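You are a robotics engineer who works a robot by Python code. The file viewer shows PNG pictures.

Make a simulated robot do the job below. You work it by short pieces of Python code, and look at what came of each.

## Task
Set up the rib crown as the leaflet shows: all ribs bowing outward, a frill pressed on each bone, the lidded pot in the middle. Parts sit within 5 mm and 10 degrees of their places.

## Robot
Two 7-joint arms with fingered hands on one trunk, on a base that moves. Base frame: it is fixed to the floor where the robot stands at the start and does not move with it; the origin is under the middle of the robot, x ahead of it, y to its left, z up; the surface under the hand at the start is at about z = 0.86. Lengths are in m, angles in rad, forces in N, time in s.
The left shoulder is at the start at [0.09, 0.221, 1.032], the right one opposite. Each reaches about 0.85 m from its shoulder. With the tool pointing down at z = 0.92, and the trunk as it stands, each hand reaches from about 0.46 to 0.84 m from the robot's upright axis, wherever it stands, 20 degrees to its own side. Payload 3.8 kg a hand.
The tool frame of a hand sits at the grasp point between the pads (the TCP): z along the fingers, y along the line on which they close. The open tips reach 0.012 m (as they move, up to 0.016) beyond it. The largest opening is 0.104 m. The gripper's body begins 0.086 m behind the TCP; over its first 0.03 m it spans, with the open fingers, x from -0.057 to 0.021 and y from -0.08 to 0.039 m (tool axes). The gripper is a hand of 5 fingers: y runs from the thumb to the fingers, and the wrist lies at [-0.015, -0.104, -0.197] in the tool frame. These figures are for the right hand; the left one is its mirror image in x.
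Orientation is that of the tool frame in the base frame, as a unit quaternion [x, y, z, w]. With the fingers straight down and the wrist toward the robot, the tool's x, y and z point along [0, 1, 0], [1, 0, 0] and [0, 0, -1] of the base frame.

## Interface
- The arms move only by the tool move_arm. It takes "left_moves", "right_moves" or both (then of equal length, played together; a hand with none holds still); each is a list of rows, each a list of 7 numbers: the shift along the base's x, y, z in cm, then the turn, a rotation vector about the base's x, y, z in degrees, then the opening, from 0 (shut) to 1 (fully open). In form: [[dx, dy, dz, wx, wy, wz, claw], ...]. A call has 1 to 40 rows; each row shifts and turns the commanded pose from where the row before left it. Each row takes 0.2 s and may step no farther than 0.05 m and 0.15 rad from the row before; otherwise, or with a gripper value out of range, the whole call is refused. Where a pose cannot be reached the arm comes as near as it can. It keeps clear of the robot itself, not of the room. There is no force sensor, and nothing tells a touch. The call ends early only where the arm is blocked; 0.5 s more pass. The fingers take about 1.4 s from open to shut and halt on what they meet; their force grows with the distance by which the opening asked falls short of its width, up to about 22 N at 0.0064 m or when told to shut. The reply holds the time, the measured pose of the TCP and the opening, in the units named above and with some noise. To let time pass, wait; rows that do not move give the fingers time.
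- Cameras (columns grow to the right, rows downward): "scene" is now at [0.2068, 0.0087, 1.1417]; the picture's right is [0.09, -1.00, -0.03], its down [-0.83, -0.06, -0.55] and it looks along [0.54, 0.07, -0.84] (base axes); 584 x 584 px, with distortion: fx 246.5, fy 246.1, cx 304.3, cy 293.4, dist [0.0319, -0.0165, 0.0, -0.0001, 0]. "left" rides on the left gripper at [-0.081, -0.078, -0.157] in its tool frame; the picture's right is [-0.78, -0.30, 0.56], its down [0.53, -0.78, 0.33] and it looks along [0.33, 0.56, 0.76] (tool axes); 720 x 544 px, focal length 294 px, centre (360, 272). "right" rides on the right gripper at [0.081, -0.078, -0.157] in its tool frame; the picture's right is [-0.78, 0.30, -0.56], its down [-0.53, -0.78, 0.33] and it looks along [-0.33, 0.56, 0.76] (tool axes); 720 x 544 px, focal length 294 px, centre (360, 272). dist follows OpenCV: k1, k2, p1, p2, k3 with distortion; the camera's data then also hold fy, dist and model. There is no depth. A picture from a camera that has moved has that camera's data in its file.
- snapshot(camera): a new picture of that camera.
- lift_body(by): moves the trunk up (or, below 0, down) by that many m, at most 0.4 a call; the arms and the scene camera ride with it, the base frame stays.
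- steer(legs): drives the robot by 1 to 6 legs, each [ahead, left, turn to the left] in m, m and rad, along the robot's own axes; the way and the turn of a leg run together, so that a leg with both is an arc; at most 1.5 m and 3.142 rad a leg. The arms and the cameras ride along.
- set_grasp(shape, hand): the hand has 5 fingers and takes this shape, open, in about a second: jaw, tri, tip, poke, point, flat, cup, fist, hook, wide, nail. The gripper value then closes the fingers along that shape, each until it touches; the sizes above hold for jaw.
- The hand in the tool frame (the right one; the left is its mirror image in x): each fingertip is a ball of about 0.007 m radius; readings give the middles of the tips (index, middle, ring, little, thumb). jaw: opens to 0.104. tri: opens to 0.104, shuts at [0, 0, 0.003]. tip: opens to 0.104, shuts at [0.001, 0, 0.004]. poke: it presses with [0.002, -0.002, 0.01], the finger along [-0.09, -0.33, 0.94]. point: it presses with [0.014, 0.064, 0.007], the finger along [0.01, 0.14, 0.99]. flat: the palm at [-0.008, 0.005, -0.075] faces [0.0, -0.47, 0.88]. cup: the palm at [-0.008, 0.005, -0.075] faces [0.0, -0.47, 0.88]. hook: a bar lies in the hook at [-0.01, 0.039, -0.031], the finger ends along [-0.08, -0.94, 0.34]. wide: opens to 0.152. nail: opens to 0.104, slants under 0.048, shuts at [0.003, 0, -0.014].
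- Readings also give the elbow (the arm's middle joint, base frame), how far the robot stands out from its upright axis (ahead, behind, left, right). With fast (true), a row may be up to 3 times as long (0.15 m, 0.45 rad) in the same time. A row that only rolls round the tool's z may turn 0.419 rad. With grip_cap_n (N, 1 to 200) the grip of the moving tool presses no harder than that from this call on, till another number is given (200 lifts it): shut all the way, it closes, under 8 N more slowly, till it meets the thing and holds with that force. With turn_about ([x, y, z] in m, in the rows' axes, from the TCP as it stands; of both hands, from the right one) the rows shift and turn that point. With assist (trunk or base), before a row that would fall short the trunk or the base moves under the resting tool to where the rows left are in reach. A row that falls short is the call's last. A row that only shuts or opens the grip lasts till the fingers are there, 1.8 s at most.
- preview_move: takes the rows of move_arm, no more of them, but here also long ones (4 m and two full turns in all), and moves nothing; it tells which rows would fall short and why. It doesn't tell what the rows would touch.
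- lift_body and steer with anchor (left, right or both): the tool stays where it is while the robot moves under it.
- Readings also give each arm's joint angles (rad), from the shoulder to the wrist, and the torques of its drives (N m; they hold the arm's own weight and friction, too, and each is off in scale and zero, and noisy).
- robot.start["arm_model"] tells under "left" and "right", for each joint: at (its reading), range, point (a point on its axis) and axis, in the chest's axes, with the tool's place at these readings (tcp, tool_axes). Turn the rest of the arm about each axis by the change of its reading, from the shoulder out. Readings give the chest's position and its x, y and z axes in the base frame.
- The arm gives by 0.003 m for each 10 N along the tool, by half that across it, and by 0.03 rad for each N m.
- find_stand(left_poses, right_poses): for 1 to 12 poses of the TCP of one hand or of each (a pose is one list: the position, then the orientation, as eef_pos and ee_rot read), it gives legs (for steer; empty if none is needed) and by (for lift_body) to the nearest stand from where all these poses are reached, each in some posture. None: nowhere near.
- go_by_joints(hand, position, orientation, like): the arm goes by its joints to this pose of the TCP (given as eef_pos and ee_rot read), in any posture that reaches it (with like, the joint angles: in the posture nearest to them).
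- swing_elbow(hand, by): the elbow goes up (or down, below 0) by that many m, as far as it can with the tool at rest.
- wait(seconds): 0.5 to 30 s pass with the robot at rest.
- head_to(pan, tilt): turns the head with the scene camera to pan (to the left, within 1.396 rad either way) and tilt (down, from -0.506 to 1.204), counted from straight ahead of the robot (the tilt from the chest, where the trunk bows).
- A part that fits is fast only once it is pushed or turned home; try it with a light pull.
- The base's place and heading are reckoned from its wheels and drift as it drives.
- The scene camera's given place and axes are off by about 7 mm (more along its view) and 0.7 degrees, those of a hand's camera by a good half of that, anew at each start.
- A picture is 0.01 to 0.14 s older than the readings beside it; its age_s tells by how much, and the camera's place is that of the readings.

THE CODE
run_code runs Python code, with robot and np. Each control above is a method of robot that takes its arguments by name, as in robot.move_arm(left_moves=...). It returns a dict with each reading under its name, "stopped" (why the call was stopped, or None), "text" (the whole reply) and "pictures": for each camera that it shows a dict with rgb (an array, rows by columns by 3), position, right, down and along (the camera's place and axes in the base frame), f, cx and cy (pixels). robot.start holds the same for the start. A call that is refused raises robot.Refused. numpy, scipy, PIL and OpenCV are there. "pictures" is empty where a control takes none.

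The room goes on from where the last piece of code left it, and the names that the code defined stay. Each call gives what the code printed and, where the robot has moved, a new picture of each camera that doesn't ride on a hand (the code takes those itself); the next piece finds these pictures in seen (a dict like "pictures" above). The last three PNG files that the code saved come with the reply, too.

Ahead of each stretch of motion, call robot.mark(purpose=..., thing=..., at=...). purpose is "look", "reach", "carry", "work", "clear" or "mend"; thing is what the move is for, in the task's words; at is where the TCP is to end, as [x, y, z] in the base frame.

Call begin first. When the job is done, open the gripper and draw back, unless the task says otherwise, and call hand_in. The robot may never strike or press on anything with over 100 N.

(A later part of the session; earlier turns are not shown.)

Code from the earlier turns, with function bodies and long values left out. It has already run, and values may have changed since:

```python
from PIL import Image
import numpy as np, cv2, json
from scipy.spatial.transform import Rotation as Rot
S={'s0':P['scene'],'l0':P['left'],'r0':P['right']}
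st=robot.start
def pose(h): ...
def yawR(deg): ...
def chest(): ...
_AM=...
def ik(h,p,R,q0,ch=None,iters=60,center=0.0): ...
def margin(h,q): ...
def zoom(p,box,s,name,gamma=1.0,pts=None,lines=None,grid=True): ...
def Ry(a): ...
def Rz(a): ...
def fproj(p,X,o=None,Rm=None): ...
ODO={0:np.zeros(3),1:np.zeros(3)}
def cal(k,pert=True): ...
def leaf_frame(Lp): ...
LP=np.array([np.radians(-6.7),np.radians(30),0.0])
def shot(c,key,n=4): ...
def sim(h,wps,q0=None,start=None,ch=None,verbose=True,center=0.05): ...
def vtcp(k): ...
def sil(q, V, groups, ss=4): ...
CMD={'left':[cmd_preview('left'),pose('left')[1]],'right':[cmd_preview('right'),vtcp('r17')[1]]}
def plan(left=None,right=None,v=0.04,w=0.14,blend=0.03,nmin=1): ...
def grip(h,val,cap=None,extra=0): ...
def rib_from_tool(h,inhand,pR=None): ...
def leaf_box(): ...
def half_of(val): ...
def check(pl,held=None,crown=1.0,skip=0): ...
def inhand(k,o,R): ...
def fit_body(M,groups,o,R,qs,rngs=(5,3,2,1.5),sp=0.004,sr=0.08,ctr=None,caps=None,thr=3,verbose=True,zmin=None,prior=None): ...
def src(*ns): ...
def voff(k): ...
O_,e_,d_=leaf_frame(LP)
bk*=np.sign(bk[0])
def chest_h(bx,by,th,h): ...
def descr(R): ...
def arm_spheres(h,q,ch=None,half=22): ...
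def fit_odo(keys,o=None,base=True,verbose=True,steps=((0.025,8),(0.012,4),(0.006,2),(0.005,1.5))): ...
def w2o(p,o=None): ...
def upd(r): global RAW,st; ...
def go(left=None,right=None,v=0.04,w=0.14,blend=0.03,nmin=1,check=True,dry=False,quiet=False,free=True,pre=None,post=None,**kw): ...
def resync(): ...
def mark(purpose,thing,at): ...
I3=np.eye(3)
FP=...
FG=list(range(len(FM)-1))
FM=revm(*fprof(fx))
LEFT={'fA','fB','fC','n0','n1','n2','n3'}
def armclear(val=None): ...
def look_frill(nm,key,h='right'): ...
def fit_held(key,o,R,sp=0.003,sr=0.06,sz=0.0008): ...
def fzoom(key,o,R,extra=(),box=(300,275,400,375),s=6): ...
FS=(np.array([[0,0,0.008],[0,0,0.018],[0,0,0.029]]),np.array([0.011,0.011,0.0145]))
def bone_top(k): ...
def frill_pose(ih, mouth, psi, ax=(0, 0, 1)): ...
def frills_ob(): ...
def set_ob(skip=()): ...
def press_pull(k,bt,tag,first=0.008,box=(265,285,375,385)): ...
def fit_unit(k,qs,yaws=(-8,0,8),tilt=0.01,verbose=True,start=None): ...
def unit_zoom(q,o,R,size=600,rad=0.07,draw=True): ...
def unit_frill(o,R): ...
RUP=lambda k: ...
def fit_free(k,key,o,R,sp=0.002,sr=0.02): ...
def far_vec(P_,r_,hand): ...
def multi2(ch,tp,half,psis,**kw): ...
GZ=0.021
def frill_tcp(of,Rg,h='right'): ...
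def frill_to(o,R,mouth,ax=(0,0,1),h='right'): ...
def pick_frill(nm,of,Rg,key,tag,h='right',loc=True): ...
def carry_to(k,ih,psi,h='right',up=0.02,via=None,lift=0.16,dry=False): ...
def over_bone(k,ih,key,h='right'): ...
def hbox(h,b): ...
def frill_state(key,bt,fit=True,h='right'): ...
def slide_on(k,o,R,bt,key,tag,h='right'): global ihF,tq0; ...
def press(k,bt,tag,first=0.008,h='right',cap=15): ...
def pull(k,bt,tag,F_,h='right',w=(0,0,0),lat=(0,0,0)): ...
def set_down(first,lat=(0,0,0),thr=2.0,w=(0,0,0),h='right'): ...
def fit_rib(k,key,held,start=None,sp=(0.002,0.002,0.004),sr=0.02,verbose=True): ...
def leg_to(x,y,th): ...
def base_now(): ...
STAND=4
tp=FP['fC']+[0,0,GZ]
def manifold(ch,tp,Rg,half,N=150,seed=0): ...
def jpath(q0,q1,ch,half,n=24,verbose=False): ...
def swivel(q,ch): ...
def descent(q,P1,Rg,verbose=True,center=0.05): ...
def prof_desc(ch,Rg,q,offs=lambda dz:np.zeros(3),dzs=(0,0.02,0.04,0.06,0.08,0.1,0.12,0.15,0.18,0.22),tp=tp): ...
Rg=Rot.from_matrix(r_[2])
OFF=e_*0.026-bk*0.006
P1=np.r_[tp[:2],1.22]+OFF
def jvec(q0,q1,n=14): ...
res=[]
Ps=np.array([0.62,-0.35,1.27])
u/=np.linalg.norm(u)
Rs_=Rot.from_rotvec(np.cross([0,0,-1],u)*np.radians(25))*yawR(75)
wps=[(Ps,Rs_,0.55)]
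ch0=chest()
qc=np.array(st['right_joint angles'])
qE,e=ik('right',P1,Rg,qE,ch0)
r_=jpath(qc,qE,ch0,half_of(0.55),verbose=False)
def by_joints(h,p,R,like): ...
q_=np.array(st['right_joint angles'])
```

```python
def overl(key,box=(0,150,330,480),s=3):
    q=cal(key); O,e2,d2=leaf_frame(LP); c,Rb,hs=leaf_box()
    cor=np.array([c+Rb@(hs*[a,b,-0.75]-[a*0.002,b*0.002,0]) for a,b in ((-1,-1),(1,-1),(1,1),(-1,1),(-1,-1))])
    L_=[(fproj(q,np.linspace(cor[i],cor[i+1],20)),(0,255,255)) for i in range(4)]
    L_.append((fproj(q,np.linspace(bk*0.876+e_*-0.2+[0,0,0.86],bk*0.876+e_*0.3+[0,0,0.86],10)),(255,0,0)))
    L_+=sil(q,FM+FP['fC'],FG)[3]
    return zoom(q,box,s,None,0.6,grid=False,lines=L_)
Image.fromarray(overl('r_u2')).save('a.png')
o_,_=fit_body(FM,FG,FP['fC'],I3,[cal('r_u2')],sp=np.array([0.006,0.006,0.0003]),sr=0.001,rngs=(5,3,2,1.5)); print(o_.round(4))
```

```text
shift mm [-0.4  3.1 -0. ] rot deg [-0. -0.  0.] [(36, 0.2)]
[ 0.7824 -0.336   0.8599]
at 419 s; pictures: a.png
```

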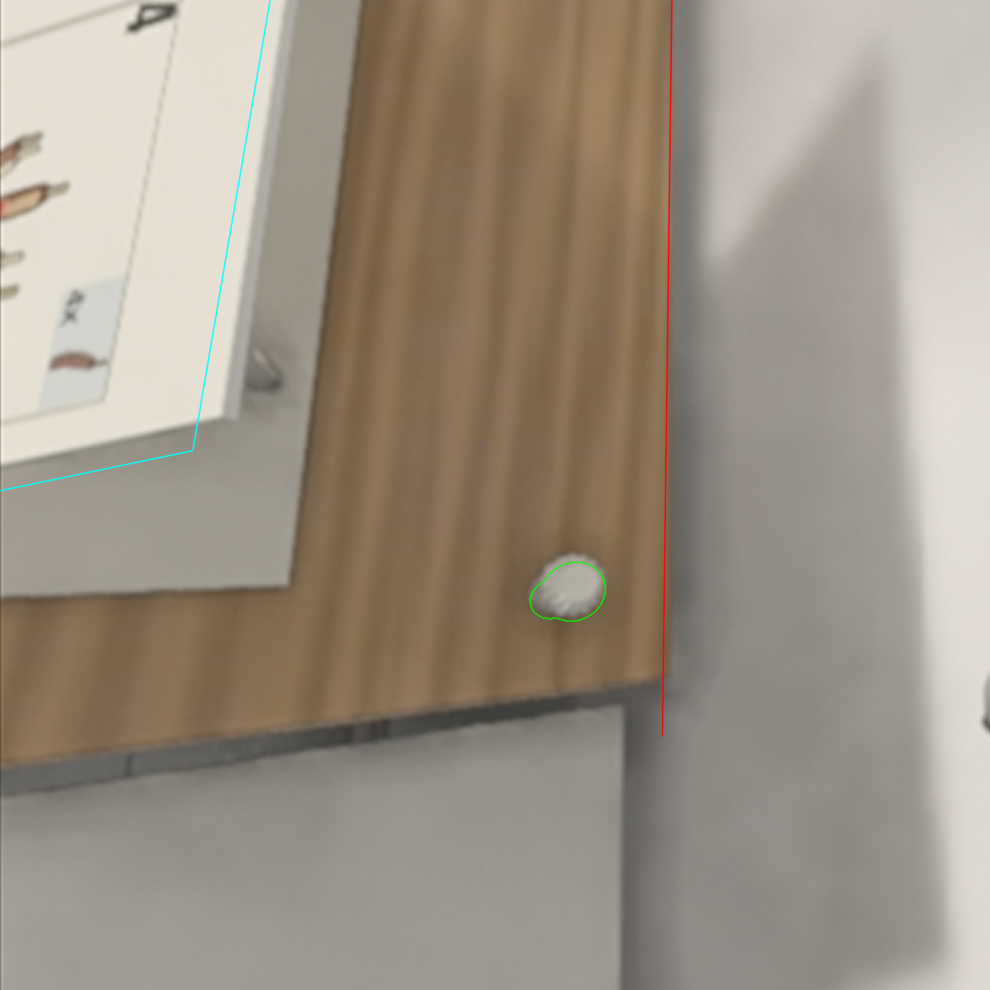

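```python
fit_odo(['r_u1','r_u2']); resync(); B4=base_now(); print(np.round(B4,4))
o_,_=fit_body(FM,FG,FP['fC'],I3,[cal('r_u2')],sp=np.array([0.006,0.006,0.0003]),sr=0.001,rngs=(5,3,2,1.5))
c,Rb,hs=leaf_box(); cor=c+Rb@(hs*[1,-1,-0.75]-[0.002,-0.002,0]); cor2=c+Rb@(hs*[1,1,-0.75]-[0.002,0.002,0]); top=cor if cor[2]>cor2[2] else cor2; print(top)
ims=[]
for key in ('r_u2','r1','r_f1','r_f5','r_all8','r_t3'):
    q=cal(key); uv=fproj(q,top); x0,y0=int(uv[0]-25),int(uv[1]-25); print(key,uv.round(1),(x0,y0))
    try: ims.append(zoom(q,(x0,y0,x0+50,y0+50),8,None,0.6,grid=False,lines=[(np.array([uv-[2,0],uv+[2,0]]),(255,0,0)),(np.array([uv-[0,2],uv+[0,2]]),(255,0,0))]))
    except Exception as e: print(e)
ims=[cv2.resize(i,(400,400)) for i in ims]
Image.fromarray(np.vstack([np.hstack(ims[:3]),np.hstack((ims[3:]+ims)[:3])])).save('a.png')
```

```text
odo [-2.1  1.2 25.7] sd [1.  1.2 2. ] leaf 3 base 48 med 0.21 pert [ 0.   0.1 -0.1  0.2 -2.2  1.6 -0.  -0.1 -0.5 -0.7 -0.3 -1.4]
[-0.0044 -0.0182 76.3033]
  shift mm [-1.3 -0.4 -0. ] rot deg [ 0. -0.  0.] [(35, 0.23)]
[ 0.64152382 -0.31435608  1.11948524]
r_u2 [ 65.2 295.4] (40, 270)
r1 [371.4 327.1] (346, 302)
r_f1 [436.5 273.2] (411, 248)
r_f5 [430.4 255.4] (405, 230)
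r_all8 [279.8 -97.3] (254, -122)
r_t3 [621.7 140.2] (596, 115)
at 419 s; pictures: scene, a.png
```

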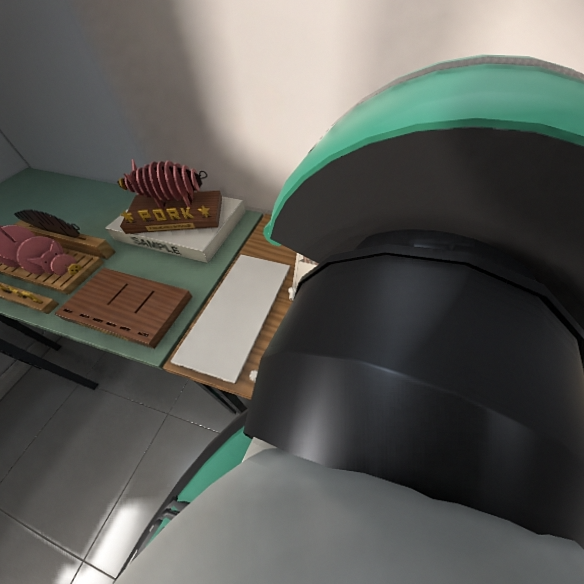

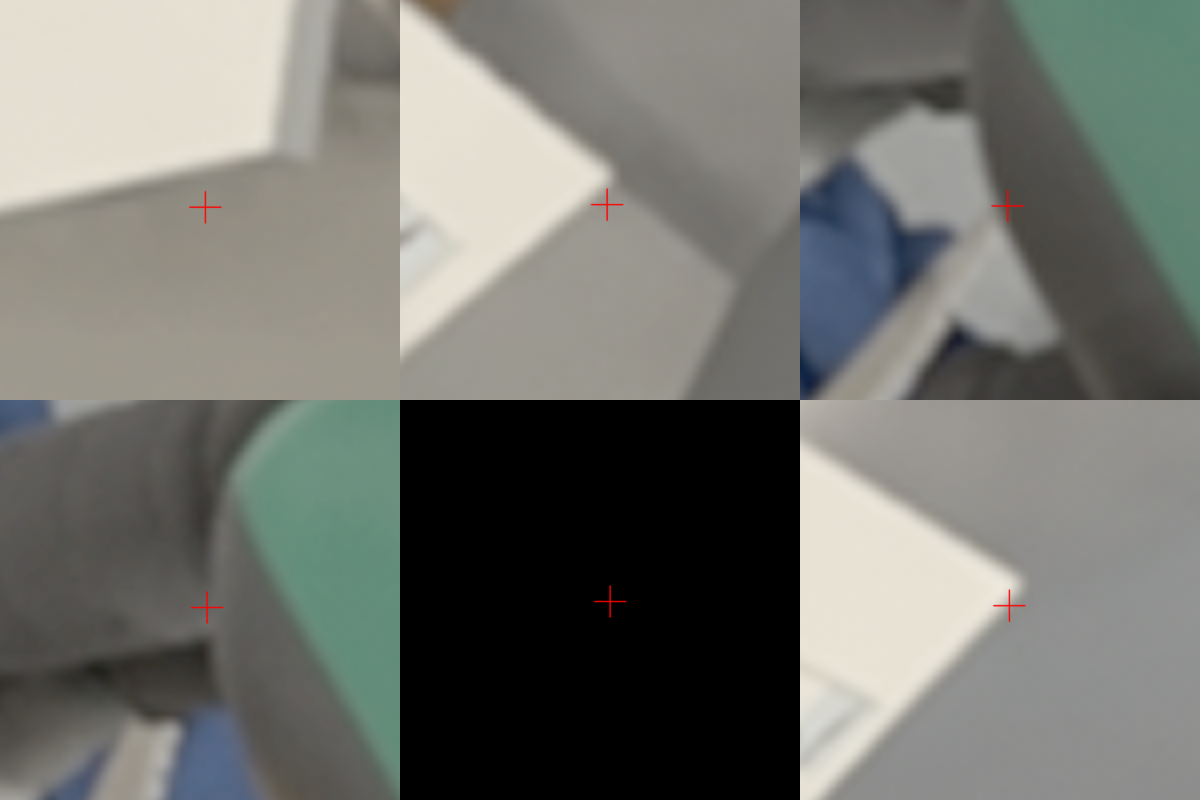

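```python
FP['fC']=np.r_[o_[:2]*0.5+FP['fC'][:2]*0.5,0.86]; tp=FP['fC']+[0,0,GZ]
mark('reach','frill (the far one, behind the leaflet)',tp)
r=robot.lift_body(by=-0.18,anchor='left'); upd(r); resync(); print(r['stopped'],r['trunk travel left (down, up)'],pose('right')[0].round(4),pose('left')[0].round(3))
q_=np.array(st['right_joint angles']); print(q_.round(2),swivel(q_,chest()),chest()[0].round(3),chest_h(*B4,0.15)[0].round(3)); armclear(0.55)
shot('right','r_u3',3); Image.fromarray(S['r_u3']['rgb']).save('a.png')
o_,_=fit_body(FM,FG,FP['fC'],I3,[cal('r_u3')],sp=np.array([0.006,0.006,0.0003]),sr=0.001,rngs=(5,3,2,1.5)); print(o_.round(4),voff('r_u3').round(4))
```

```text
None [-0.273, 0.183] [ 0.7718 -0.3667  1.0402] [-0.002  0.528  1.217]
[ 1.36  2.31 -1.93  0.52 -0.22  1.24  1.48] 54.69501685279809 [-0.004 -0.022  1.203] [-0.005 -0.022  1.203]
  arm clear {'leaflet': 0.062, 'wall': 0.047} elbow [ 0.405 -0.255  1.243] q [ 1.36  2.31 -1.93  0.52 -0.22  1.24  1.48]
  shift mm [1.  1.4 0. ] rot deg [0. 0. 0.] [(47, 0.23)]
[ 0.7832 -0.3379  0.86  ] [ 0.0005 -0.0004 -0.0006]
at 422 s; pictures: scene, a.png
```

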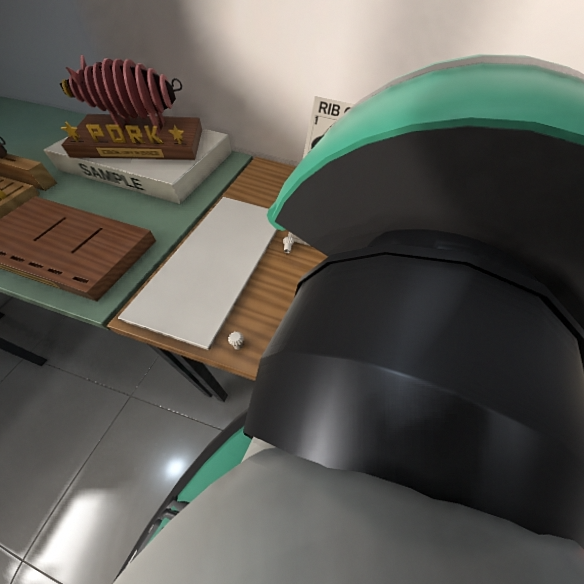

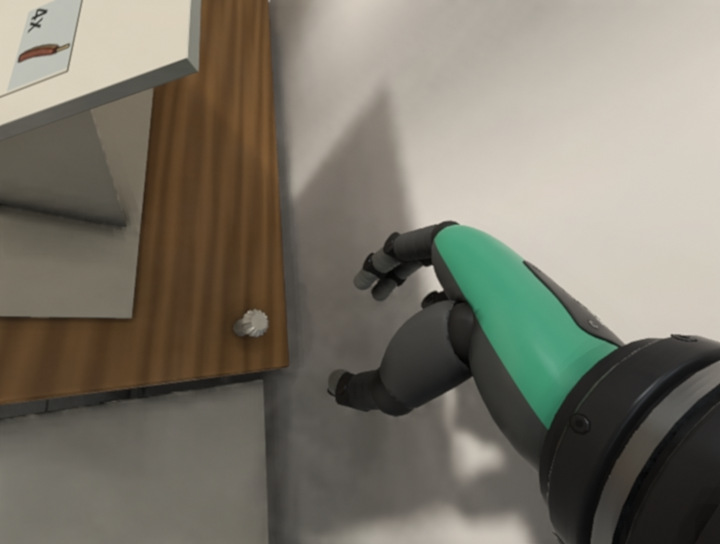

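```python
FP['fC']=o_.copy(); tp=FP['fC']+[0,0,GZ]-voff('r_u3')
wps=[(tp+OFF+[0,0,0.05],Rg,0.55)]
pl=plan(right=wps,v=0.025); check(pl,crown=0)
go(right=wps,v=0.025); q_=np.array(st['right_joint angles']); print(swivel(q_,chest())); armclear(0.55)
o_=look_frill('fC','r_u4'); print(o_.round(4),voff('r_u4').round(4))
tp=o_+[0,0,GZ]-voff('r_u4')
wps=[(tp+OFF*0.4+[0,0,0.028],Rg,0.55),(tp+[0,0,0.006],Rg,0.5),(tp,Rg,0.45)]
check(plan(right=wps,v=0.012,blend=0.005),crown=0); sim('right',wps); Image.fromarray(S['r_u4']['rgb']).save('b.png')
```

```text
clear {'r:table': (0.043, 6), 'r:leaflet': (0.032, 6), 'r:parts': (0.014, 6), 'r:wall': (0.046, 1)} n 6
right n 6 err mm [0.3 0.  0.1] deg [-0.  -0.3 -0.2] w 0.0567 q [ 1.65  2.28 -2.12  0.49 -0.28  1.12  1.37]
58.9776674732326
  arm clear {'table': 0.044, 'leaflet': 0.031, 'parts': 0.016, 'wall': 0.047} elbow [ 0.411 -0.259  1.183] q [ 1.65  2.28 -2.12  0.49 -0.28  1.12  1.37]
  shift mm [-1.1 -0.5 -0. ] rot deg [ 0. -0.  0.] [(49, 0.21)]
[ 0.7821 -0.3384  0.86  ] [-0.0003 -0.0003 -0.0005]
  clear {'r:table': (-0.008, 7), 'r:leaflet': (0.019, 5), 'r:parts': (0.002, 4), 'r:wall': (0.041, 7)} n 7
right n 2 worst 0.0 minmargin 0.29 q [ 1.85  2.25 -2.15  0.46 -0.44  1.06  1.37] elbow [ 0.42 -0.25  1.15]
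at 424 s; pictures: scene, a.png, b.png
```

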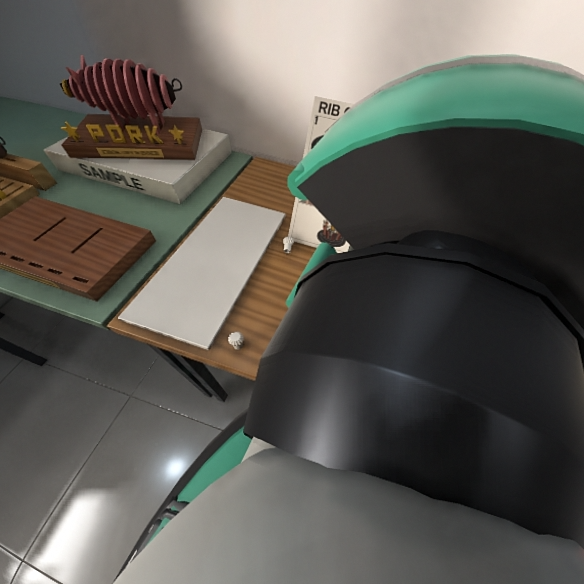

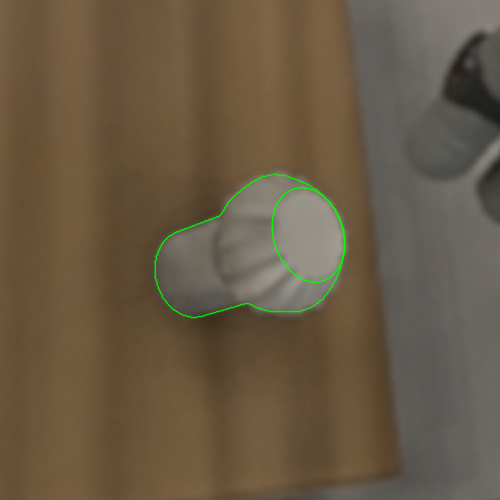

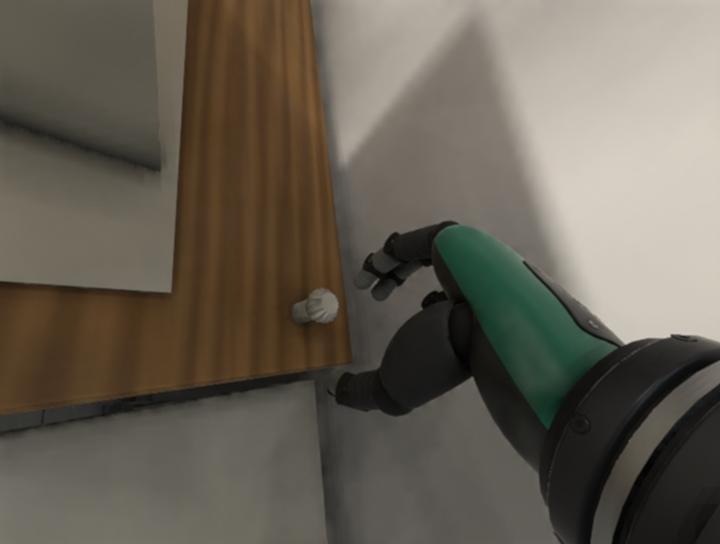

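```python
wps=[(tp+OFF*0.3+[0,0,0.03],Rg,0.55),(tp+[0,0,0.008],Rg,0.5),(tp,Rg,0.45)]
check(plan(right=wps,v=0.012,blend=0.005),crown=0)
go(right=wps,v=0.012,blend=0.005); armclear(0.45)
t='rFC'; h='right'; shot(h,t+'a',2); o2,_=fit_body(FM,FG,o_,I3,[cal(t+'a')],sp=np.array([0.004,0.004,0.0003]),sr=0.001,verbose=False); tc=inhand(t+'a',o2+[0,0,GZ],I3)[0]; print('  tube in tool',(tc*1000).round(1))
assert abs(tc[0])<0.0035 and abs(tc[1])<0.004
grip(h,0,cap=10)
shot(h,t+'b',2); o3,R3=fit_held(t+'b',o2,I3,sr=0.1); ih=inhand(t+'b',o3,R3); print('  mouth in tool',(ih[0]*1000).round(1),'axis',ih[1][:,2].round(3))
Image.fromarray(np.hstack([fzoom(t+'a',o2,I3,s=6),fzoom(t+'b',o3,R3,s=6)])).save('a.png')
```

```text
clear {'r:table': (-0.008, 7), 'r:leaflet': (0.017, 4), 'r:parts': (0.004, 4), 'r:wall': (0.041, 7)} n 7
right n 7 err mm [-0.2  1.   1.2] deg [-0.1 -0.3 -0.2] w 0.0462 q [ 1.8   2.25 -2.22  0.48 -0.31  1.04  1.35]
  arm clear {'table': -0.006, 'leaflet': 0.021, 'parts': 0.009, 'wall': 0.041} elbow [ 0.418 -0.246  1.159] q [ 1.8   2.25 -2.22  0.48 -0.31  1.04  1.35]
  tube in tool [-0.3  0.2  1.4]
right grip 0 w 0.0115 tips [[0.0091, 0.0098, 0.0037], [-0.0092, 0.0117, 0.0029], [0.0001, -0.0127, 0.0019]] None
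  shift mm [4.9 0.7 0.1] rot deg [-1.1  0.8 -0. ] [(12, 0.19)]
  mouth in tool [ 1.   1.3 23. ] axis [-0.212  0.114 -0.971]
at 428 s; pictures: scene, a.png
```

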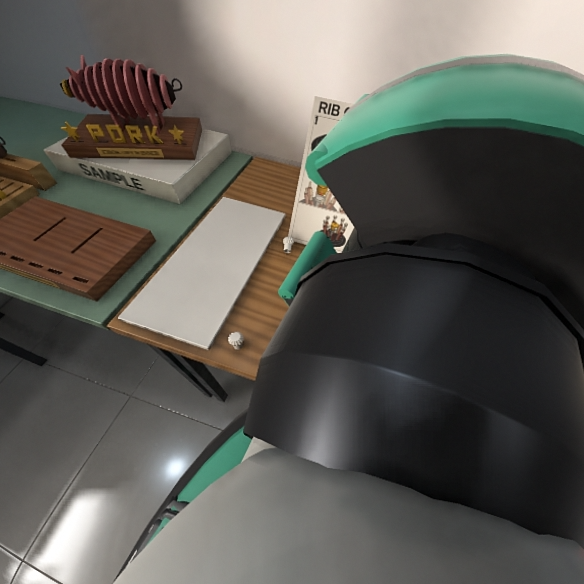

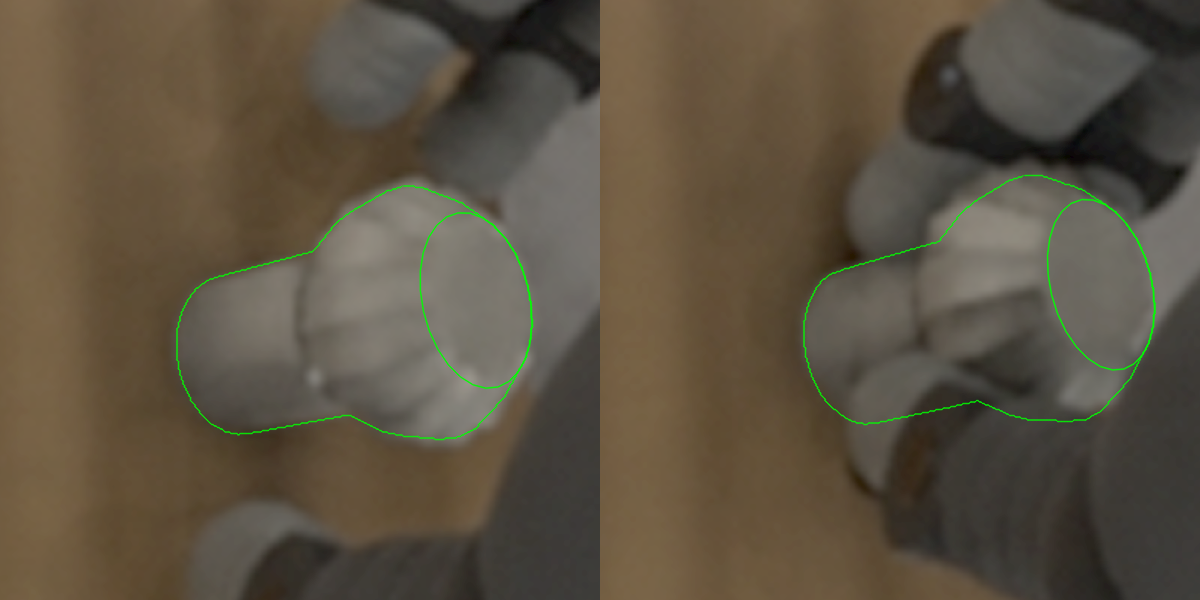

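```python
ihC=ih; LEFT.discard('fC'); set_ob()
QR=[np.array(S[k]['st']['right_joint angles']) for k in S if S[k]['stand']==1 and S[k]['cam']=='right']; QL=[np.array(S[k]['st']['left_joint angles']) for k in S if S[k]['stand']==1 and S[k]['cam']=='left']
print(np.round(QR[-1],2),np.round(QR[-5],2),np.round(QL[-1],2),np.round(QL[-3],2),np.round(QL[-6],2))
def sideR(eta,down=9):
    z=np.array([np.cos(np.radians(eta))*np.cos(np.radians(down)),np.sin(np.radians(eta))*np.cos(np.radians(down)),-np.sin(np.radians(down))]); x=np.array([0,0,1.])-z*z[2]; x/=np.linalg.norm(x); return Rot.from_matrix(np.array([x,np.cross(z,x),z]).T)
def bestm(h,p,Rs,ch):
    best=(-1,None,None)
    for nm,R in Rs:
        for q0 in ((QR if h=='right' else QL)[-1],(QR if h=='right' else QL)[-5]):
            q,e=ik(h,p,R,q0,ch,center=0.15,iters=36)
            if e<0.001:
                m=min(margin(h,q),q[3]-0.2)
                if m>best[0]: best=(round(m,2),nm,q)
    return best
Y_=lambda *a:[(p,yawR(p)) for p in a]
tasks=[('k0','right',bone_top(0)+[0,0,0.02],Y_(15,37)),('n2','right',FP['n2']+[0,0,GZ],Y_(40,70)),('k4','right',bone_top(4)+[0,0,0.04],Y_(37,60)),('n1','right',FP['n1']+[0,0,GZ],Y_(20,60)),('k3','right',bone_top(3)+[0,0,0.04],Y_(0,18)),
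 ('n0','left',FP['n0']+[0,0,GZ],Y_(-40,-75)),('k1','left',bone_top(1)+[0,0,0.04],Y_(-75,-95)),('ly','left',np.array([0.525,0.118,0.873]),[(0,yawR(-90)),(8,Ry(-8)*yawR(-90))]),('k2s','left',bone_top(2)+[0,0,0.01],[(e,sideR(e)) for e in (-53,-35)])]
for bx,by,th,h_ in [(-0.113,-0.028,-2,0.15),(-0.08,-0.02,-2,0.15),(-0.09,-0.02,-12,0.15),(-0.09,-0.02,10,0.15),(-0.113,-0.028,-12,0.15)]:
    ch=chest_h(bx,by,th,h_); print((bx,by,th,h_),[(t[0],)+tuple(float(x) if x is not None else x for x in bestm(*t[1:],ch)[:2]) for t in tasks])
```

```text
[ 2.12  1.2  -2.48  1.9  -1.68  1.64 -0.33] [ 2.08  0.32 -2.15  1.61 -0.83  1.08  1.81] [ 0.39  0.56 -0.1   1.7   1.73 -1.01  0.34] [ 0.39  0.56 -0.1   1.7   1.73 -1.01  0.33] [ 0.38  0.51 -0.18  1.74  1.64 -0.93  0.38]
(-0.113, -0.028, -2, 0.15) [('k0', 0.63, 15.0), ('n2', 0.17, 70.0), ('k4', 0.25, 37.0), ('n1', 0.18, 20.0), ('k3', 0.16, 0.0), ('n0', 0.32, -75.0), ('k1', 0.56, -75.0), ('ly', 0.56, 8.0), ('k2s', 0.51, -53.0)]
(-0.08, -0.02, -2, 0.15) [('k0', 0.62, 15.0), ('n2', 0.07, 70.0), ('k4', 0.13, 37.0), ('n1', 0.14, 60.0), ('k3', 0.04, 0.0), ('n0', 0.2, -75.0), ('k1', 0.56, -75.0), ('ly', 0.63, 8.0), ('k2s', 0.4, -53.0)]
(-0.09, -0.02, -12, 0.15) [('k0', 0.66, 15.0), ('n2', 0.23, 70.0), ('k4', 0.28, 60.0), ('n1', 0.21, 20.0), ('k3', 0.21, 0.0), ('n0', 0.12, -75.0), ('k1', 0.55, -75.0), ('ly', 0.63, 8.0), ('k2s', 0.3, -53.0)]
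(-0.09, -0.02, 10, 0.15) [('k0', 0.48, 37.0), ('n2', -1.0, None), ('k4', 0.01, 37.0), ('n1', 0.03, 60.0), ('k3', -1.0, None), ('n0', 0.4, -75.0), ('k1', 0.58, -75.0), ('ly', 0.18, 8.0), ('k2s', 0.5, -53.0)]
(-0.113, -0.028, -12, 0.15) [('k0', 0.67, 15.0), ('n2', 0.3, 70.0), ('k4', 0.3, 60.0), ('n1', 0.29, 20.0), ('k3', 0.3, 0.0), ('n0', 0.2, -75.0), ('k1', 0.55, -75.0), ('ly', 0.62, 8.0), ('k2s', 0.38, -53.0)]
at 428 s; pictures: none, as the robot has not moved
```

```python
tasks[7]=('ly','left',np.array([0.525,0.118,0.873]),[(0,yawR(-90))])
for bx,by,th,h_ in [(-0.113,-0.028,-6,0.15),(-0.13,-0.028,-8,0.15),(-0.14,-0.02,-12,0.15),(-0.13,-0.028,-8,0.1)]:
    ch=chest_h(bx,by,th,h_); print((bx,by,th,h_),[(t[0],)+tuple(float(x) if x is not None else x for x in bestm(*t[1:],ch)[:2]) for t in tasks])
p0=CMD['right'][0]; FS_=(-0.125,-0.028,-8.0)
def drive_sim(q,Pa,Ra,path,h='right',verbose=True):
    mm=9; we=0; out=[]
    for a,b in zip(path[:-1],path[1:]):
        for t in np.linspace(0,1,12)[1:]:
            s_=np.array(a)+(np.array(b)-a)*t; ch=chest_h(*s_,0.15); q,e=ik(h,Pa,Ra,q,ch,center=0.05,iters=24); mm=min(mm,margin(h,q)); we=max(we,e); out.append((s_,q.copy(),swivel(q,ch),far_vec(*arm_spheres(h,q,ch,half_of(0.2)),None)[0].min()))
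    if verbose:
        for s_,q_,sw,c_ in out[::4]+out[-1:]: print('   ',s_.round(2),q_.round(2),round(sw),round(c_,3))
    return q,mm,we,min(o[3] for o in out)
for Pa,psi in (([0.56,-0.40,1.10],45),([0.60,-0.38,1.16],45),([0.56,-0.33,1.13],40),([0.52,-0.43,1.08],45),([0.56,-0.45,1.08],45)):
    Pa=np.array(Pa); Ra=Rz(psi-52)*Rg
    wps=[(p0+OFF*0.3+[0,0,0.02],Rg,0),(p0+OFF+[0,0,0.05],Rg,0),(p0+OFF*1.5+[0,0,0.16],Rg,0),(np.array([0.72,-0.42,1.10]),Rg,0),(Pa,Ra,0)]
    q,w_,mm,end=sim('right',wps); r_=drive_sim(q,Pa,Ra,[B4,(-0.11,-0.02,60),FS_],verbose=False); print('  ',Pa,r_[0].round(2),np.round(r_[1:],3))
```

```text
(-0.113, -0.028, -6, 0.15) [('k0', 0.64, 15.0), ('n2', 0.22, 70.0), ('k4', 0.3, 37.0), ('n1', 0.23, 20.0), ('k3', 0.22, 0.0), ('n0', 0.27, -75.0), ('k1', 0.55, -75.0), ('ly', 0.4, 0.0), ('k2s', 0.46, -53.0)]
(-0.13, -0.028, -8, 0.15) [('k0', 0.66, 15.0), ('n2', 0.31, 70.0), ('k4', 0.29, 60.0), ('n1', 0.3, 20.0), ('k3', 0.31, 0.0), ('n0', 0.31, -75.0), ('k1', 0.55, -75.0), ('ly', 0.21, 0.0), ('k2s', 0.5, -53.0)]
(-0.14, -0.02, -12, 0.15) [('k0', 0.66, 15.0), ('n2', 0.39, 70.0), ('k4', 0.37, 60.0), ('n1', 0.36, 20.0), ('k3', 0.39, 18.0), ('n0', 0.29, -75.0), ('k1', 0.55, -75.0), ('ly', 0.32, 0.0), ('k2s', 0.48, -53.0)]
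(-0.13, -0.028, -8, 0.1) [('k0', 0.74, 15.0), ('n2', 0.18, 70.0), ('k4', 0.24, 37.0), ('n1', 0.19, 20.0), ('k3', 0.29, 0.0), ('n0', 0.18, -75.0), ('k1', 0.49, -75.0), ('ly', 0.45, 0.0), ('k2s', 0.36, -53.0)]
right n 11 worst 0.0248 minmargin 0.0 q [ 0.38  2.57 -2.57  1.5   1.04  1.31  0.8 ] elbow [ 0.37 -0.17  1.42]
   [ 0.56 -0.4   1.1 ] [-1.15  2.57  1.07  0.75 -0.68  0.91  2.09] [0.    0.017 0.067]
right n 10 worst 0.0016 minmargin 0.0 q [ 0.32  2.57 -2.57  1.38  1.1   1.44  0.93] elbow [ 0.37 -0.15  1.42]
   [ 0.6  -0.38  1.16] [-1.15  2.57  1.29  0.77 -0.91  0.92  2.23] [0.    0.051 0.058]
right n 11 worst 0.0 minmargin 0.01 q [-0.02  2.51 -2.56  1.79  1.35  1.5   0.73] elbow [ 0.4  -0.08  1.43]
   [ 0.56 -0.33  1.13] [-1.15  2.57  1.28  0.93 -1.06  0.89  2.5 ] [0.    0.093 0.04 ]
right n 12 worst 0.0619 minmargin 0.0 q [ 0.4   2.57 -2.57  1.54  0.97  1.22  0.78] elbow [ 0.37 -0.17  1.42]
   [ 0.52 -0.43  1.08] [-1.02  2.56  0.67  0.81 -0.27  0.89  1.9 ] [0.    0.042 0.075]
right n 11 worst 0.0443 minmargin 0.0 q [ 0.69  2.57 -2.57  1.18  0.76  1.28  0.99] elbow [ 0.35 -0.23  1.38]
   [ 0.56 -0.45  1.08] [-1.15  2.57  0.89  0.65 -0.44  0.91  1.91] [0.    0.024 0.095]
at 428 s; pictures: none, as the robot has not moved
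```

```python
FS_=(-0.125,-0.025,-9.0); MID=(-0.105,-0.015,42)
for Pa in ([0.67,-0.40,1.10],[0.68,-0.39,1.14]):
    Pa=np.array(Pa); Ra=Rg
    wps=[(p0+OFF*0.3+[0,0,0.02],Rg,0),(p0+OFF+[0,0,0.05],Rg,0),(p0+OFF*1.5+[0,0,0.15],Rg,0),(np.array([0.74,-0.40,Pa[2]-0.01]),Rg,0),(Pa,Ra,0)]
    q,w_,mm,end=sim('right',wps); check(plan(right=wps,v=0.025,blend=0.02),held={'right':ihC,'shape':FS},crown=0)
    r_=drive_sim(q,Pa,Ra,[B4,(-0.07,0.0,70),MID]); print(np.round(r_[1:],3))
    pB,RB_=frill_pose(ihC,bone_top(0)+[0.0,-0.06,0.07],40)
    q,w_,mm,end=sim('right',[(np.array([0.54,-0.36,1.12]),Rg,0),(pB,RB_,0)],q0=r_[0],start=end,ch=chest_h(*MID,0.15))
    r_=drive_sim(q,pB,RB_,[MID,FS_]); print(np.round(r_[1:],3))
```

```text
right n 8 worst 0.0 minmargin 0.01 q [ 0.84  2.56 -2.32  0.99  0.55  1.27  1.14] elbow [ 0.35 -0.25  1.36]
  clear {'r:table': (-0.002, 1), 'r:leaflet': (0.02, 1), 'r:wall': (0.042, 1)} n 14
    [-0.01 -0.02 75.73] [ 0.85  2.53 -2.3   0.95  0.55  1.28  1.15] 14 0.051
    [-0.03 -0.01 73.44] [ 0.9   2.45 -2.22  0.82  0.45  1.29  1.24] 19 0.051
    [-0.06 -0.   71.15] [ 1.    2.34 -2.11  0.64  0.29  1.32  1.34] 27 0.051
    [-0.08 -0.   64.91] [ 0.93  2.23 -1.89  0.63  0.18  1.28  1.42] 33 0.051
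    [-0.09 -0.01 54.73] [ 0.63  2.11 -1.51  0.73  0.14  1.18  1.48] 34 0.051
    [-0.1  -0.01 44.55] [ 0.2   1.99 -0.93  0.69  0.02  1.14  1.59] 40 0.051
    [-0.1  -0.02 42.  ] [ 0.03  1.97 -0.72  0.65 -0.01  1.14  1.61] 42 0.051
[0.032 0.    0.051]
right n 10 worst 0.0281 minmargin 0.0 q [ 0.87  2.57 -0.93  2.37 -1.08  0.44  3.  ] elbow [ 0.08 -0.39  1.38]
    [-0.11 -0.02 37.36] [ 0.64  2.57 -0.76  2.35 -0.97  0.32  3.  ] 46 0.037
    [-0.11 -0.02 18.82] [ 0.03  2.57 -0.12  2.15 -0.78  0.2   3.  ] 33 0.038
    [-0.12 -0.02  0.27] [-0.49  2.57  0.51  1.83 -0.89  0.35  3.  ] 43 0.039
    [-0.12 -0.02 -9.  ] [-0.85  2.57  0.96  1.64 -1.11  0.54  3.  ] 59 0.039
[0.    0.037 0.037]
right n 8 worst 0.0 minmargin 0.01 q [ 0.76  2.55 -2.29  0.94  0.59  1.33  1.2 ] elbow [ 0.36 -0.23  1.37]
  clear {'r:table': (-0.002, 1), 'r:leaflet': (0.02, 1), 'r:wall': (0.042, 1)} n 15
    [-0.01 -0.02 75.73] [ 0.77  2.53 -2.27  0.9   0.58  1.34  1.22] 11 0.059
    [-0.03 -0.01 73.44] [ 0.84  2.44 -2.17  0.75  0.46  1.35  1.31] 18 0.059
    [-0.06 -0.   71.15] [ 0.95  2.31 -2.06  0.53  0.29  1.41  1.42] 27 0.059
    [-0.08 -0.   64.91] [ 0.85  2.19 -1.83  0.5   0.19  1.37  1.48] 32 0.059
    [-0.09 -0.01 54.73] [ 0.5   2.1  -1.42  0.62  0.19  1.27  1.54] 32 0.059
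    [-0.1  -0.01 44.55] [-0.03  2.02 -0.81  0.54  0.14  1.24  1.62] 33 0.059
    [-0.1  -0.02 42.  ] [-0.23  2.01 -0.62  0.48  0.15  1.26  1.63] 32 0.059
[0.04  0.    0.059]
right n 10 worst 0.0281 minmargin 0.0 q [ 0.87  2.57 -0.93  2.37 -1.08  0.44  3.  ] elbow [ 0.08 -0.39  1.38]
    [-0.11 -0.02 37.36] [ 0.64  2.57 -0.76  2.35 -0.97  0.32  3.  ] 46 0.037
    [-0.11 -0.02 18.82] [ 0.03  2.57 -0.12  2.15 -0.78  0.2   3.  ] 33 0.038
    [-0.12 -0.02  0.27] [-0.49  2.57  0.51  1.83 -0.89  0.35  3.  ] 43 0.039
    [-0.12 -0.02 -9.  ] [-0.85  2.57  0.96  1.64 -1.11  0.54  3.  ] 59 0.039
[0.    0.037 0.037]
at 428 s; pictures: none, as the robot has not moved
```

```python
def postures(ch,p,R,h='right',N=120,seed=1,step=18):
    rg=_AM[h][3]; rs=np.random.RandomState(seed); out=[]
    for i in range(N):
        q,e=ik(h,p,R,rs.uniform(rg[:,0],rg[:,1]),ch,iters=50)
        if e<0.001 and margin(h,q)>0.1 and q[5]>-0.3: out.append((swivel(q,ch),q))
    out.sort(key=lambda r:r[0]); last={}
    for sw,q in out:
        br=q[2]>0
        if abs(sw-last.get(br,-999))>step: print('   ',round(sw),q.round(2),'m',round(margin(h,q),2)); last[br]=sw
MID=(-0.10,-0.02,32)
pB,RB_=frill_pose(ihC,np.array([0.54,-0.17,1.09]),35); pK,RK_=frill_pose(ihC,bone_top(0)+[0,0,0.02],30); print(pB,descr(RB_.as_matrix()))
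print('A mid'); postures(chest_h(*MID,0.15),np.array([0.67,-0.40,1.10]),Rg)
print('B mid'); postures(chest_h(*MID,0.15),pB,RB_)
print('B fin'); postures(chest_h(*FS_,0.15),pB,RB_)
print('k0 fin'); postures(chest_h(*FS_,0.15),pK,RK_)
```

```text
[ 0.53452958 -0.16907845  1.11234679] psi 35 ly(x) -12 lx(y) 6
A mid
    -116 [1.66 0.77 1.11 0.62 2.72 1.67 1.54] m 0.15
    -86 [1.87 0.72 1.45 0.62 2.21 1.58 1.42] m 0.43
    -48 [2.15 0.74 1.89 0.62 1.58 1.4  1.36] m 0.59
    -32 [-0.88  2.37 -1.06  0.62  1.31  1.32  1.37] m 0.2
    -20 [2.35 0.81 2.22 0.62 1.1  1.26 1.4 ] m 0.34
    -9 [-0.72  2.29 -0.79  0.62  0.91  1.22  1.43] m 0.28
    10 [-0.62  2.2  -0.56  0.62  0.56  1.15  1.5 ] m 0.36
    33 [-0.52  2.09 -0.26  0.62  0.13  1.11  1.62] m 0.48
    68 [-0.54  1.89  0.34  0.62 -0.54  1.15  1.81] m 0.59
    97 [ 2.16  1.37 -1.91  0.62 -1.05  1.25  1.92] m 0.59
    120 [ 1.54  1.34 -0.92  0.62 -1.45  1.36  1.96] m 0.59
    140 [ 1.3   1.25 -0.35  0.62 -1.79  1.46  1.95] m 0.54
B mid
    56 [ 0.38  2.24 -0.41  2.01 -1.4   0.56 -2.88] m 0.12
    82 [ 0.77  1.88 -0.54  2.01 -1.69  0.92 -2.87] m 0.14
B fin
    144 [ 1.33  0.15 -0.6   1.17 -2.41  1.39  2.88] m 0.12
k0 fin
    31 [ 2.44  0.11 -2.43  1.69 -1.64  0.4  -2.19] m 0.13
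    51 [ 2.24  0.29 -2.18  1.69 -1.82  0.64 -2.26] m 0.39
    71 [ 1.98  0.41 -1.87  1.69 -1.98  0.88 -2.38] m 0.62
    115 [ 1.33  0.37 -1.13  1.69 -2.37  1.32 -2.72] m 0.29
at 428 s; pictures: none, as the robot has not moved
```

```python
def postures(ch,p,R,h='right',N=160,seed=1,step=18,sel=lambda q:True):
    rg=_AM[h][3]; rs=np.random.RandomState(seed); out=[]
    for i in range(N):
        q,e=ik(h,p,R,rs.uniform(rg[:,0],rg[:,1]),ch,iters=50)
        if e<0.001 and margin(h,q)>0.1 and sel(q): out.append((swivel(q,ch) if h=='right' else 0,q))
    out.sort(key=lambda r:r[0]); last={}
    for sw,q in out:
        br=(q[2]>0,q[5]>0)
        if abs(sw-last.get(br,-999))>step: print('   ',round(sw),q.round(2),'m',round(margin(h,q),2)); last[br]=sw
sel=lambda q:abs(q[6])<2.2
print('B mid'); postures(chest_h(*MID,0.15),pB,RB_,sel=sel)
print('B fin'); postures(chest_h(*FS_,0.15),pB,RB_,sel=sel)
print('k0 fin'); postures(chest_h(*FS_,0.15),pK,RK_,sel=sel)
for nm,p_,psi in (('n2',FP['n2']+[0,0,GZ],70),('n2',FP['n2']+[0,0,GZ],40),('k4',bone_top(4)+[0,0,0.02],45),('n1',FP['n1']+[0,0,GZ],20),('k3',bone_top(3)+[0,0,0.02],5)):
    print(nm,psi); postures(chest_h(*FS_,0.15),p_,yawR(psi),N=80,step=25)
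```

```text
B mid
    -118 [ 1.35 -0.29  1.01  2.01 -0.66 -1.86 -1.39] m 0.11
    -118 [ 1.35 -0.29  1.01  2.01  2.48  1.86  1.75] m 0.11
    -35 [ 2.66 -0.25  2.19  2.01 -1.51 -0.84 -1.9 ] m 0.15
    -24 [ 2.79 -0.14  2.31  2.01  1.52  0.69  1.24] m 0.17
    44 [ 0.28  2.4  -0.42  2.01  1.95 -0.4   0.16] m 0.16
    71 [ 0.56  2.02 -0.43  2.01  1.56 -0.77  0.29] m 0.5
    90 [ 1.06  1.78 -0.76  2.01  1.39 -1.03  0.26] m 0.5
    102 [-1.    1.43  1.42  2.01  1.28 -1.19  0.21] m 0.15
    109 [ 2.78  1.76 -2.3   2.01  1.21 -1.29  0.18] m 0.19
    120 [ 0.06  1.25  0.52  2.01  1.11 -1.43  0.11] m 0.5
B fin
    -173 [ 1.2  -0.26  0.01  1.17  0.13 -1.55 -0.61] m 0.14
    57 [ 2.16  0.33 -2.14  1.17  2.01 -0.66 -0.1 ] m 0.43
    78 [ 1.95  0.41 -1.76  1.17  1.64 -0.85 -0.02] m 0.81
    99 [ 1.72  0.4  -1.37  1.17  1.34 -1.03 -0.04] m 0.8
    118 [ 1.52  0.33 -1.02  1.17  1.08 -1.2  -0.11] m 0.73
    136 [ 1.38  0.21 -0.72  1.17  0.84 -1.34 -0.21] m 0.61
    177 [ 1.21 -0.16 -0.13  1.17  0.27 -1.53 -0.52] m 0.24
k0 fin
    31 [ 2.44  0.11 -2.43  1.69 -1.64  0.4  -2.19] m 0.13
    58 [ 2.16  0.34 -2.08  1.69  1.27 -0.72  0.85] m 0.49
    82 [ 1.82  0.44 -1.69  1.69  1.07 -0.99  0.69] m 0.82
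    100 [ 1.55  0.43 -1.37  1.69  0.91 -1.18  0.56] m 0.82
    120 [ 1.27  0.34 -1.05  1.69  0.71 -1.36  0.38] m 0.64
    142 [ 1.03  0.15 -0.75  1.69  0.47 -1.51  0.15] m 0.49
n2 70
    50 [-0.8   2.31  0.36  2.21  2.39 -0.24 -1.02] m 0.26
    59 [-0.9   2.17  0.5   2.21 -1.11  0.35  2.41] m 0.25
    79 [ 1.77  1.2  -2.09  2.21 -1.45  0.62  2.58] m 0.3
    94 [ 1.05  1.23 -1.31  2.21  1.54 -0.85 -0.55] m 0.3
    119 [ 0.33  0.97 -0.51  2.21 -1.81  1.21  2.54] m 0.3
    145 [ 0.13  0.56 -0.19  2.21  1.11 -1.58 -0.74] m 0.3
    170 [ 0.08  0.17 -0.02  2.21 -2.29  1.88  2.2 ] m 0.13
n2 40
    51 [-0.76  2.29  0.32  2.39  0.48 -0.33  1.28] m 0.13
    61 [-0.86  2.14  0.44  2.39 -2.43  0.41 -2.2 ] m 0.13
    72 [ 2.07  1.16 -2.46  2.39  0.86 -0.54  0.68] m 0.1
    77 [ 1.93  1.21 -2.31  2.39 -2.25  0.59 -2.55] m 0.13
    102 [ 0.57  1.23 -0.9   2.39  0.94 -0.9   0.24] m 0.13
    149 [-0.04  0.53 -0.17  2.39 -2.4   1.45  2.88] m 0.12
    154 [-0.06  0.43 -0.13  2.39  0.7  -1.51 -0.33] m 0.13
    179 [-0.09  0.02 -0.01  2.39 -2.66  1.72  2.5 ] m 0.13
k4 45
    53 [-0.63  2.41  0.65  2.07  2.02 -0.45 -0.  ] m 0.16
    100 [ 1.41  0.98 -1.24  2.07  1.42 -1.1   0.14] m 0.44
    125 [ 0.91  0.75 -0.67  2.07  1.19 -1.44  0.04] m 0.44
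    153 [ 0.67  0.36 -0.32  2.07  0.9  -1.78 -0.15] m 0.22
n1 20
    -162 [-0.11 -0.22 -0.63  2.22 -0.29 -1.52 -0.08] m 0.19
    30 [ 2.34 -0.07 -2.46  2.22  0.63 -0.68  2.33] m 0.11
    59 [ 2.    0.27 -2.24  2.22 -2.45  0.95 -1.29] m 0.29
    69 [ 1.85  0.37 -2.13  2.22  0.67 -1.05  1.71] m 0.29
    99 [ 1.34  0.54 -1.71  2.22 -2.6   1.3  -1.82] m 0.26
    103 [ 1.26  0.55 -1.65  2.22  0.52 -1.33  1.27] m 0.29
    136 [ 0.66  0.45 -1.14  2.22  0.28 -1.52  0.82] m 0.29
k3 5
    31 [ 2.69  0.28 -2.46  2.23  1.35 -0.59  1.7 ] m 0.1
    65 [ 2.19  0.64 -2.02  2.23 -1.98  1.09 -1.66] m 0.29
    67 [ 2.17  0.65 -1.99  2.23  1.16 -1.11  1.47] m 0.29
    102 [ 1.43  0.69 -1.3   2.23  0.9  -1.55  1.2 ] m 0.29
    118 [ 1.12  0.58 -1.01  2.23 -2.41  1.73 -2.11] m 0.28
    127 [ 0.99  0.5  -0.89  2.23  0.63 -1.81  0.93] m 0.2
at 428 s; pictures: none, as the robot has not moved
```

```python
p0=CMD['right'][0].copy(); Pa=np.array([0.685,-0.39,1.14]); MID=(-0.08,-0.02,35)
wps=[(p0+OFF*0.3+[0,0,0.02],Rg,0),(p0+OFF+[0,0,0.05],Rg,0),(p0+OFF*1.5+[0,0,0.15],Rg,0),(np.array([0.745,-0.39,1.125]),Rg,0),(Pa,Rg,0)]
q,w_,mm,end=sim('right',wps); check(plan(right=wps,v=0.025,blend=0.02),held={'right':ihC,'shape':FS},crown=0)
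r_=drive_sim(q,Pa,Rg,[B4,(-0.04,-0.005,73),MID]); print(np.round(r_[1:],3))
mark('carry','frill',bone_top(0)+[0,0,0.04])
go(right=wps,v=0.025,blend=0.02); armclear(0.2); print(swivel(np.array(st['right_joint angles']),chest()))
shot('right','r_u5',2); o,R=rib_from_tool('right',ihC,vtcp('r_u5')); o,R=fit_held('r_u5',o,R); Image.fromarray(fzoom('r_u5',o,R)).save('a.png'); print(inhand('r_u5',o,R)[0]*1000,inhand('r_u5',o,R)[1][:,2])
```

```text
right n 8 worst 0.0 minmargin 0.01 q [ 0.8   2.55 -2.25  0.91  0.53  1.33  1.23] elbow [ 0.36 -0.24  1.36]
  clear {'r:table': (-0.001, 1), 'r:leaflet': (0.02, 1), 'r:wall': (0.042, 1)} n 14
    [-0.01 -0.02 76.  ] [ 0.81  2.53 -2.25  0.88  0.52  1.33  1.25] 14 0.062
    [-0.02 -0.01 74.8 ] [ 0.85  2.49 -2.19  0.79  0.45  1.34  1.3 ] 18 0.062
    [-0.03 -0.01 73.6 ] [ 0.92  2.43 -2.11  0.69  0.34  1.36  1.36] 24 0.062
    [-0.05 -0.01 66.09] [ 0.78  2.35 -1.88  0.77  0.29  1.28  1.41] 27 0.062
    [-0.06 -0.01 52.27] [ 0.42  2.23 -1.4   0.87  0.28  1.16  1.49] 27 0.062
    [-0.08 -0.02 38.45] [-0.11  2.14 -0.72  0.77  0.19  1.13  1.61] 30 0.062
    [-0.08 -0.02 35.  ] [-0.3   2.15 -0.52  0.7   0.19  1.14  1.64] 30 0.062
[0.031 0.    0.062]
right n 14 err mm [-0.5 -1.3  0.1] deg [-0.  -0.3  0.1] w 0.0108 q [ 0.82  2.56 -2.24  0.9   0.51  1.33  1.24]
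  arm clear {'leaflet': 0.063} elbow [ 0.354 -0.242  1.358] q [ 0.82  2.56 -2.24  0.9   0.51  1.33  1.24]
15.820190095831457
  shift mm [0.2 0.3 0.1] rot deg [-0.4  0.6  0. ] [(13, 0.19)]
[ 1.07733092  1.28463624 22.81160299] [-0.21528303  0.12641831 -0.96833446]
at 431 s; pictures: scene, a.png
```

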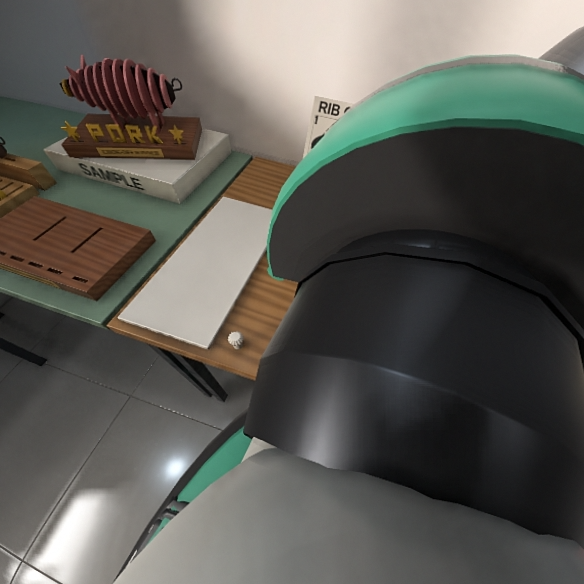

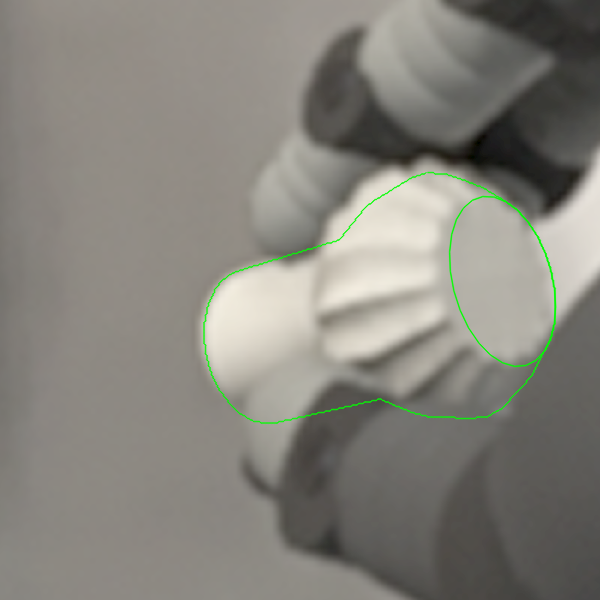

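```python
def legs_via(path):
    out=[]; b=base_now()
    for x,y,th in path:
        d=Rz(-b[2]).as_matrix()[:2,:2]@np.array([x-b[0],y-b[1]]); t=np.radians(th-b[2])
        V=np.eye(2) if abs(t)<1e-6 else np.array([[np.sin(t)/t,-(1-np.cos(t))/t],[(1-np.cos(t))/t,np.sin(t)/t]])
        v=np.linalg.solve(V,d); out.append([float(v[0]),float(v[1]),float(t)]); b=(x,y,th)
    return out
ihC=inhand('r_u5',o,R)
L_=legs_via([(-0.042,-0.004,73),MID]); print(L_)
mark('carry','frill',bone_top(0)+[0,0,0.04])
r=robot.steer(legs=L_,anchor='right'); STAND=5; ODO[5]=ODO[4].copy(); upd(r); resync(); print(r['stopped'],np.round(base_now(),3),pose('right')[0].round(3),np.round(st['right_joint angles'],2),st['right_grip_width'])
shot('right','r_u6',2); shot('scene','s_u6',2); Image.fromarray(S['r_u6']['rgb']).save('a.png')
```

```text
[[0.0036976333996796354, 0.040048765068028576, -0.057653329450912554], [-0.03593511175968181, 0.021734238353263484, -0.6632251157578453]]
None [-0.081 -0.024 34.076] [ 0.681 -0.4    1.141] [-0.37  2.23 -0.72  0.72  0.5   1.17  1.54] 0.01
at 438 s; pictures: scene, a.png
```

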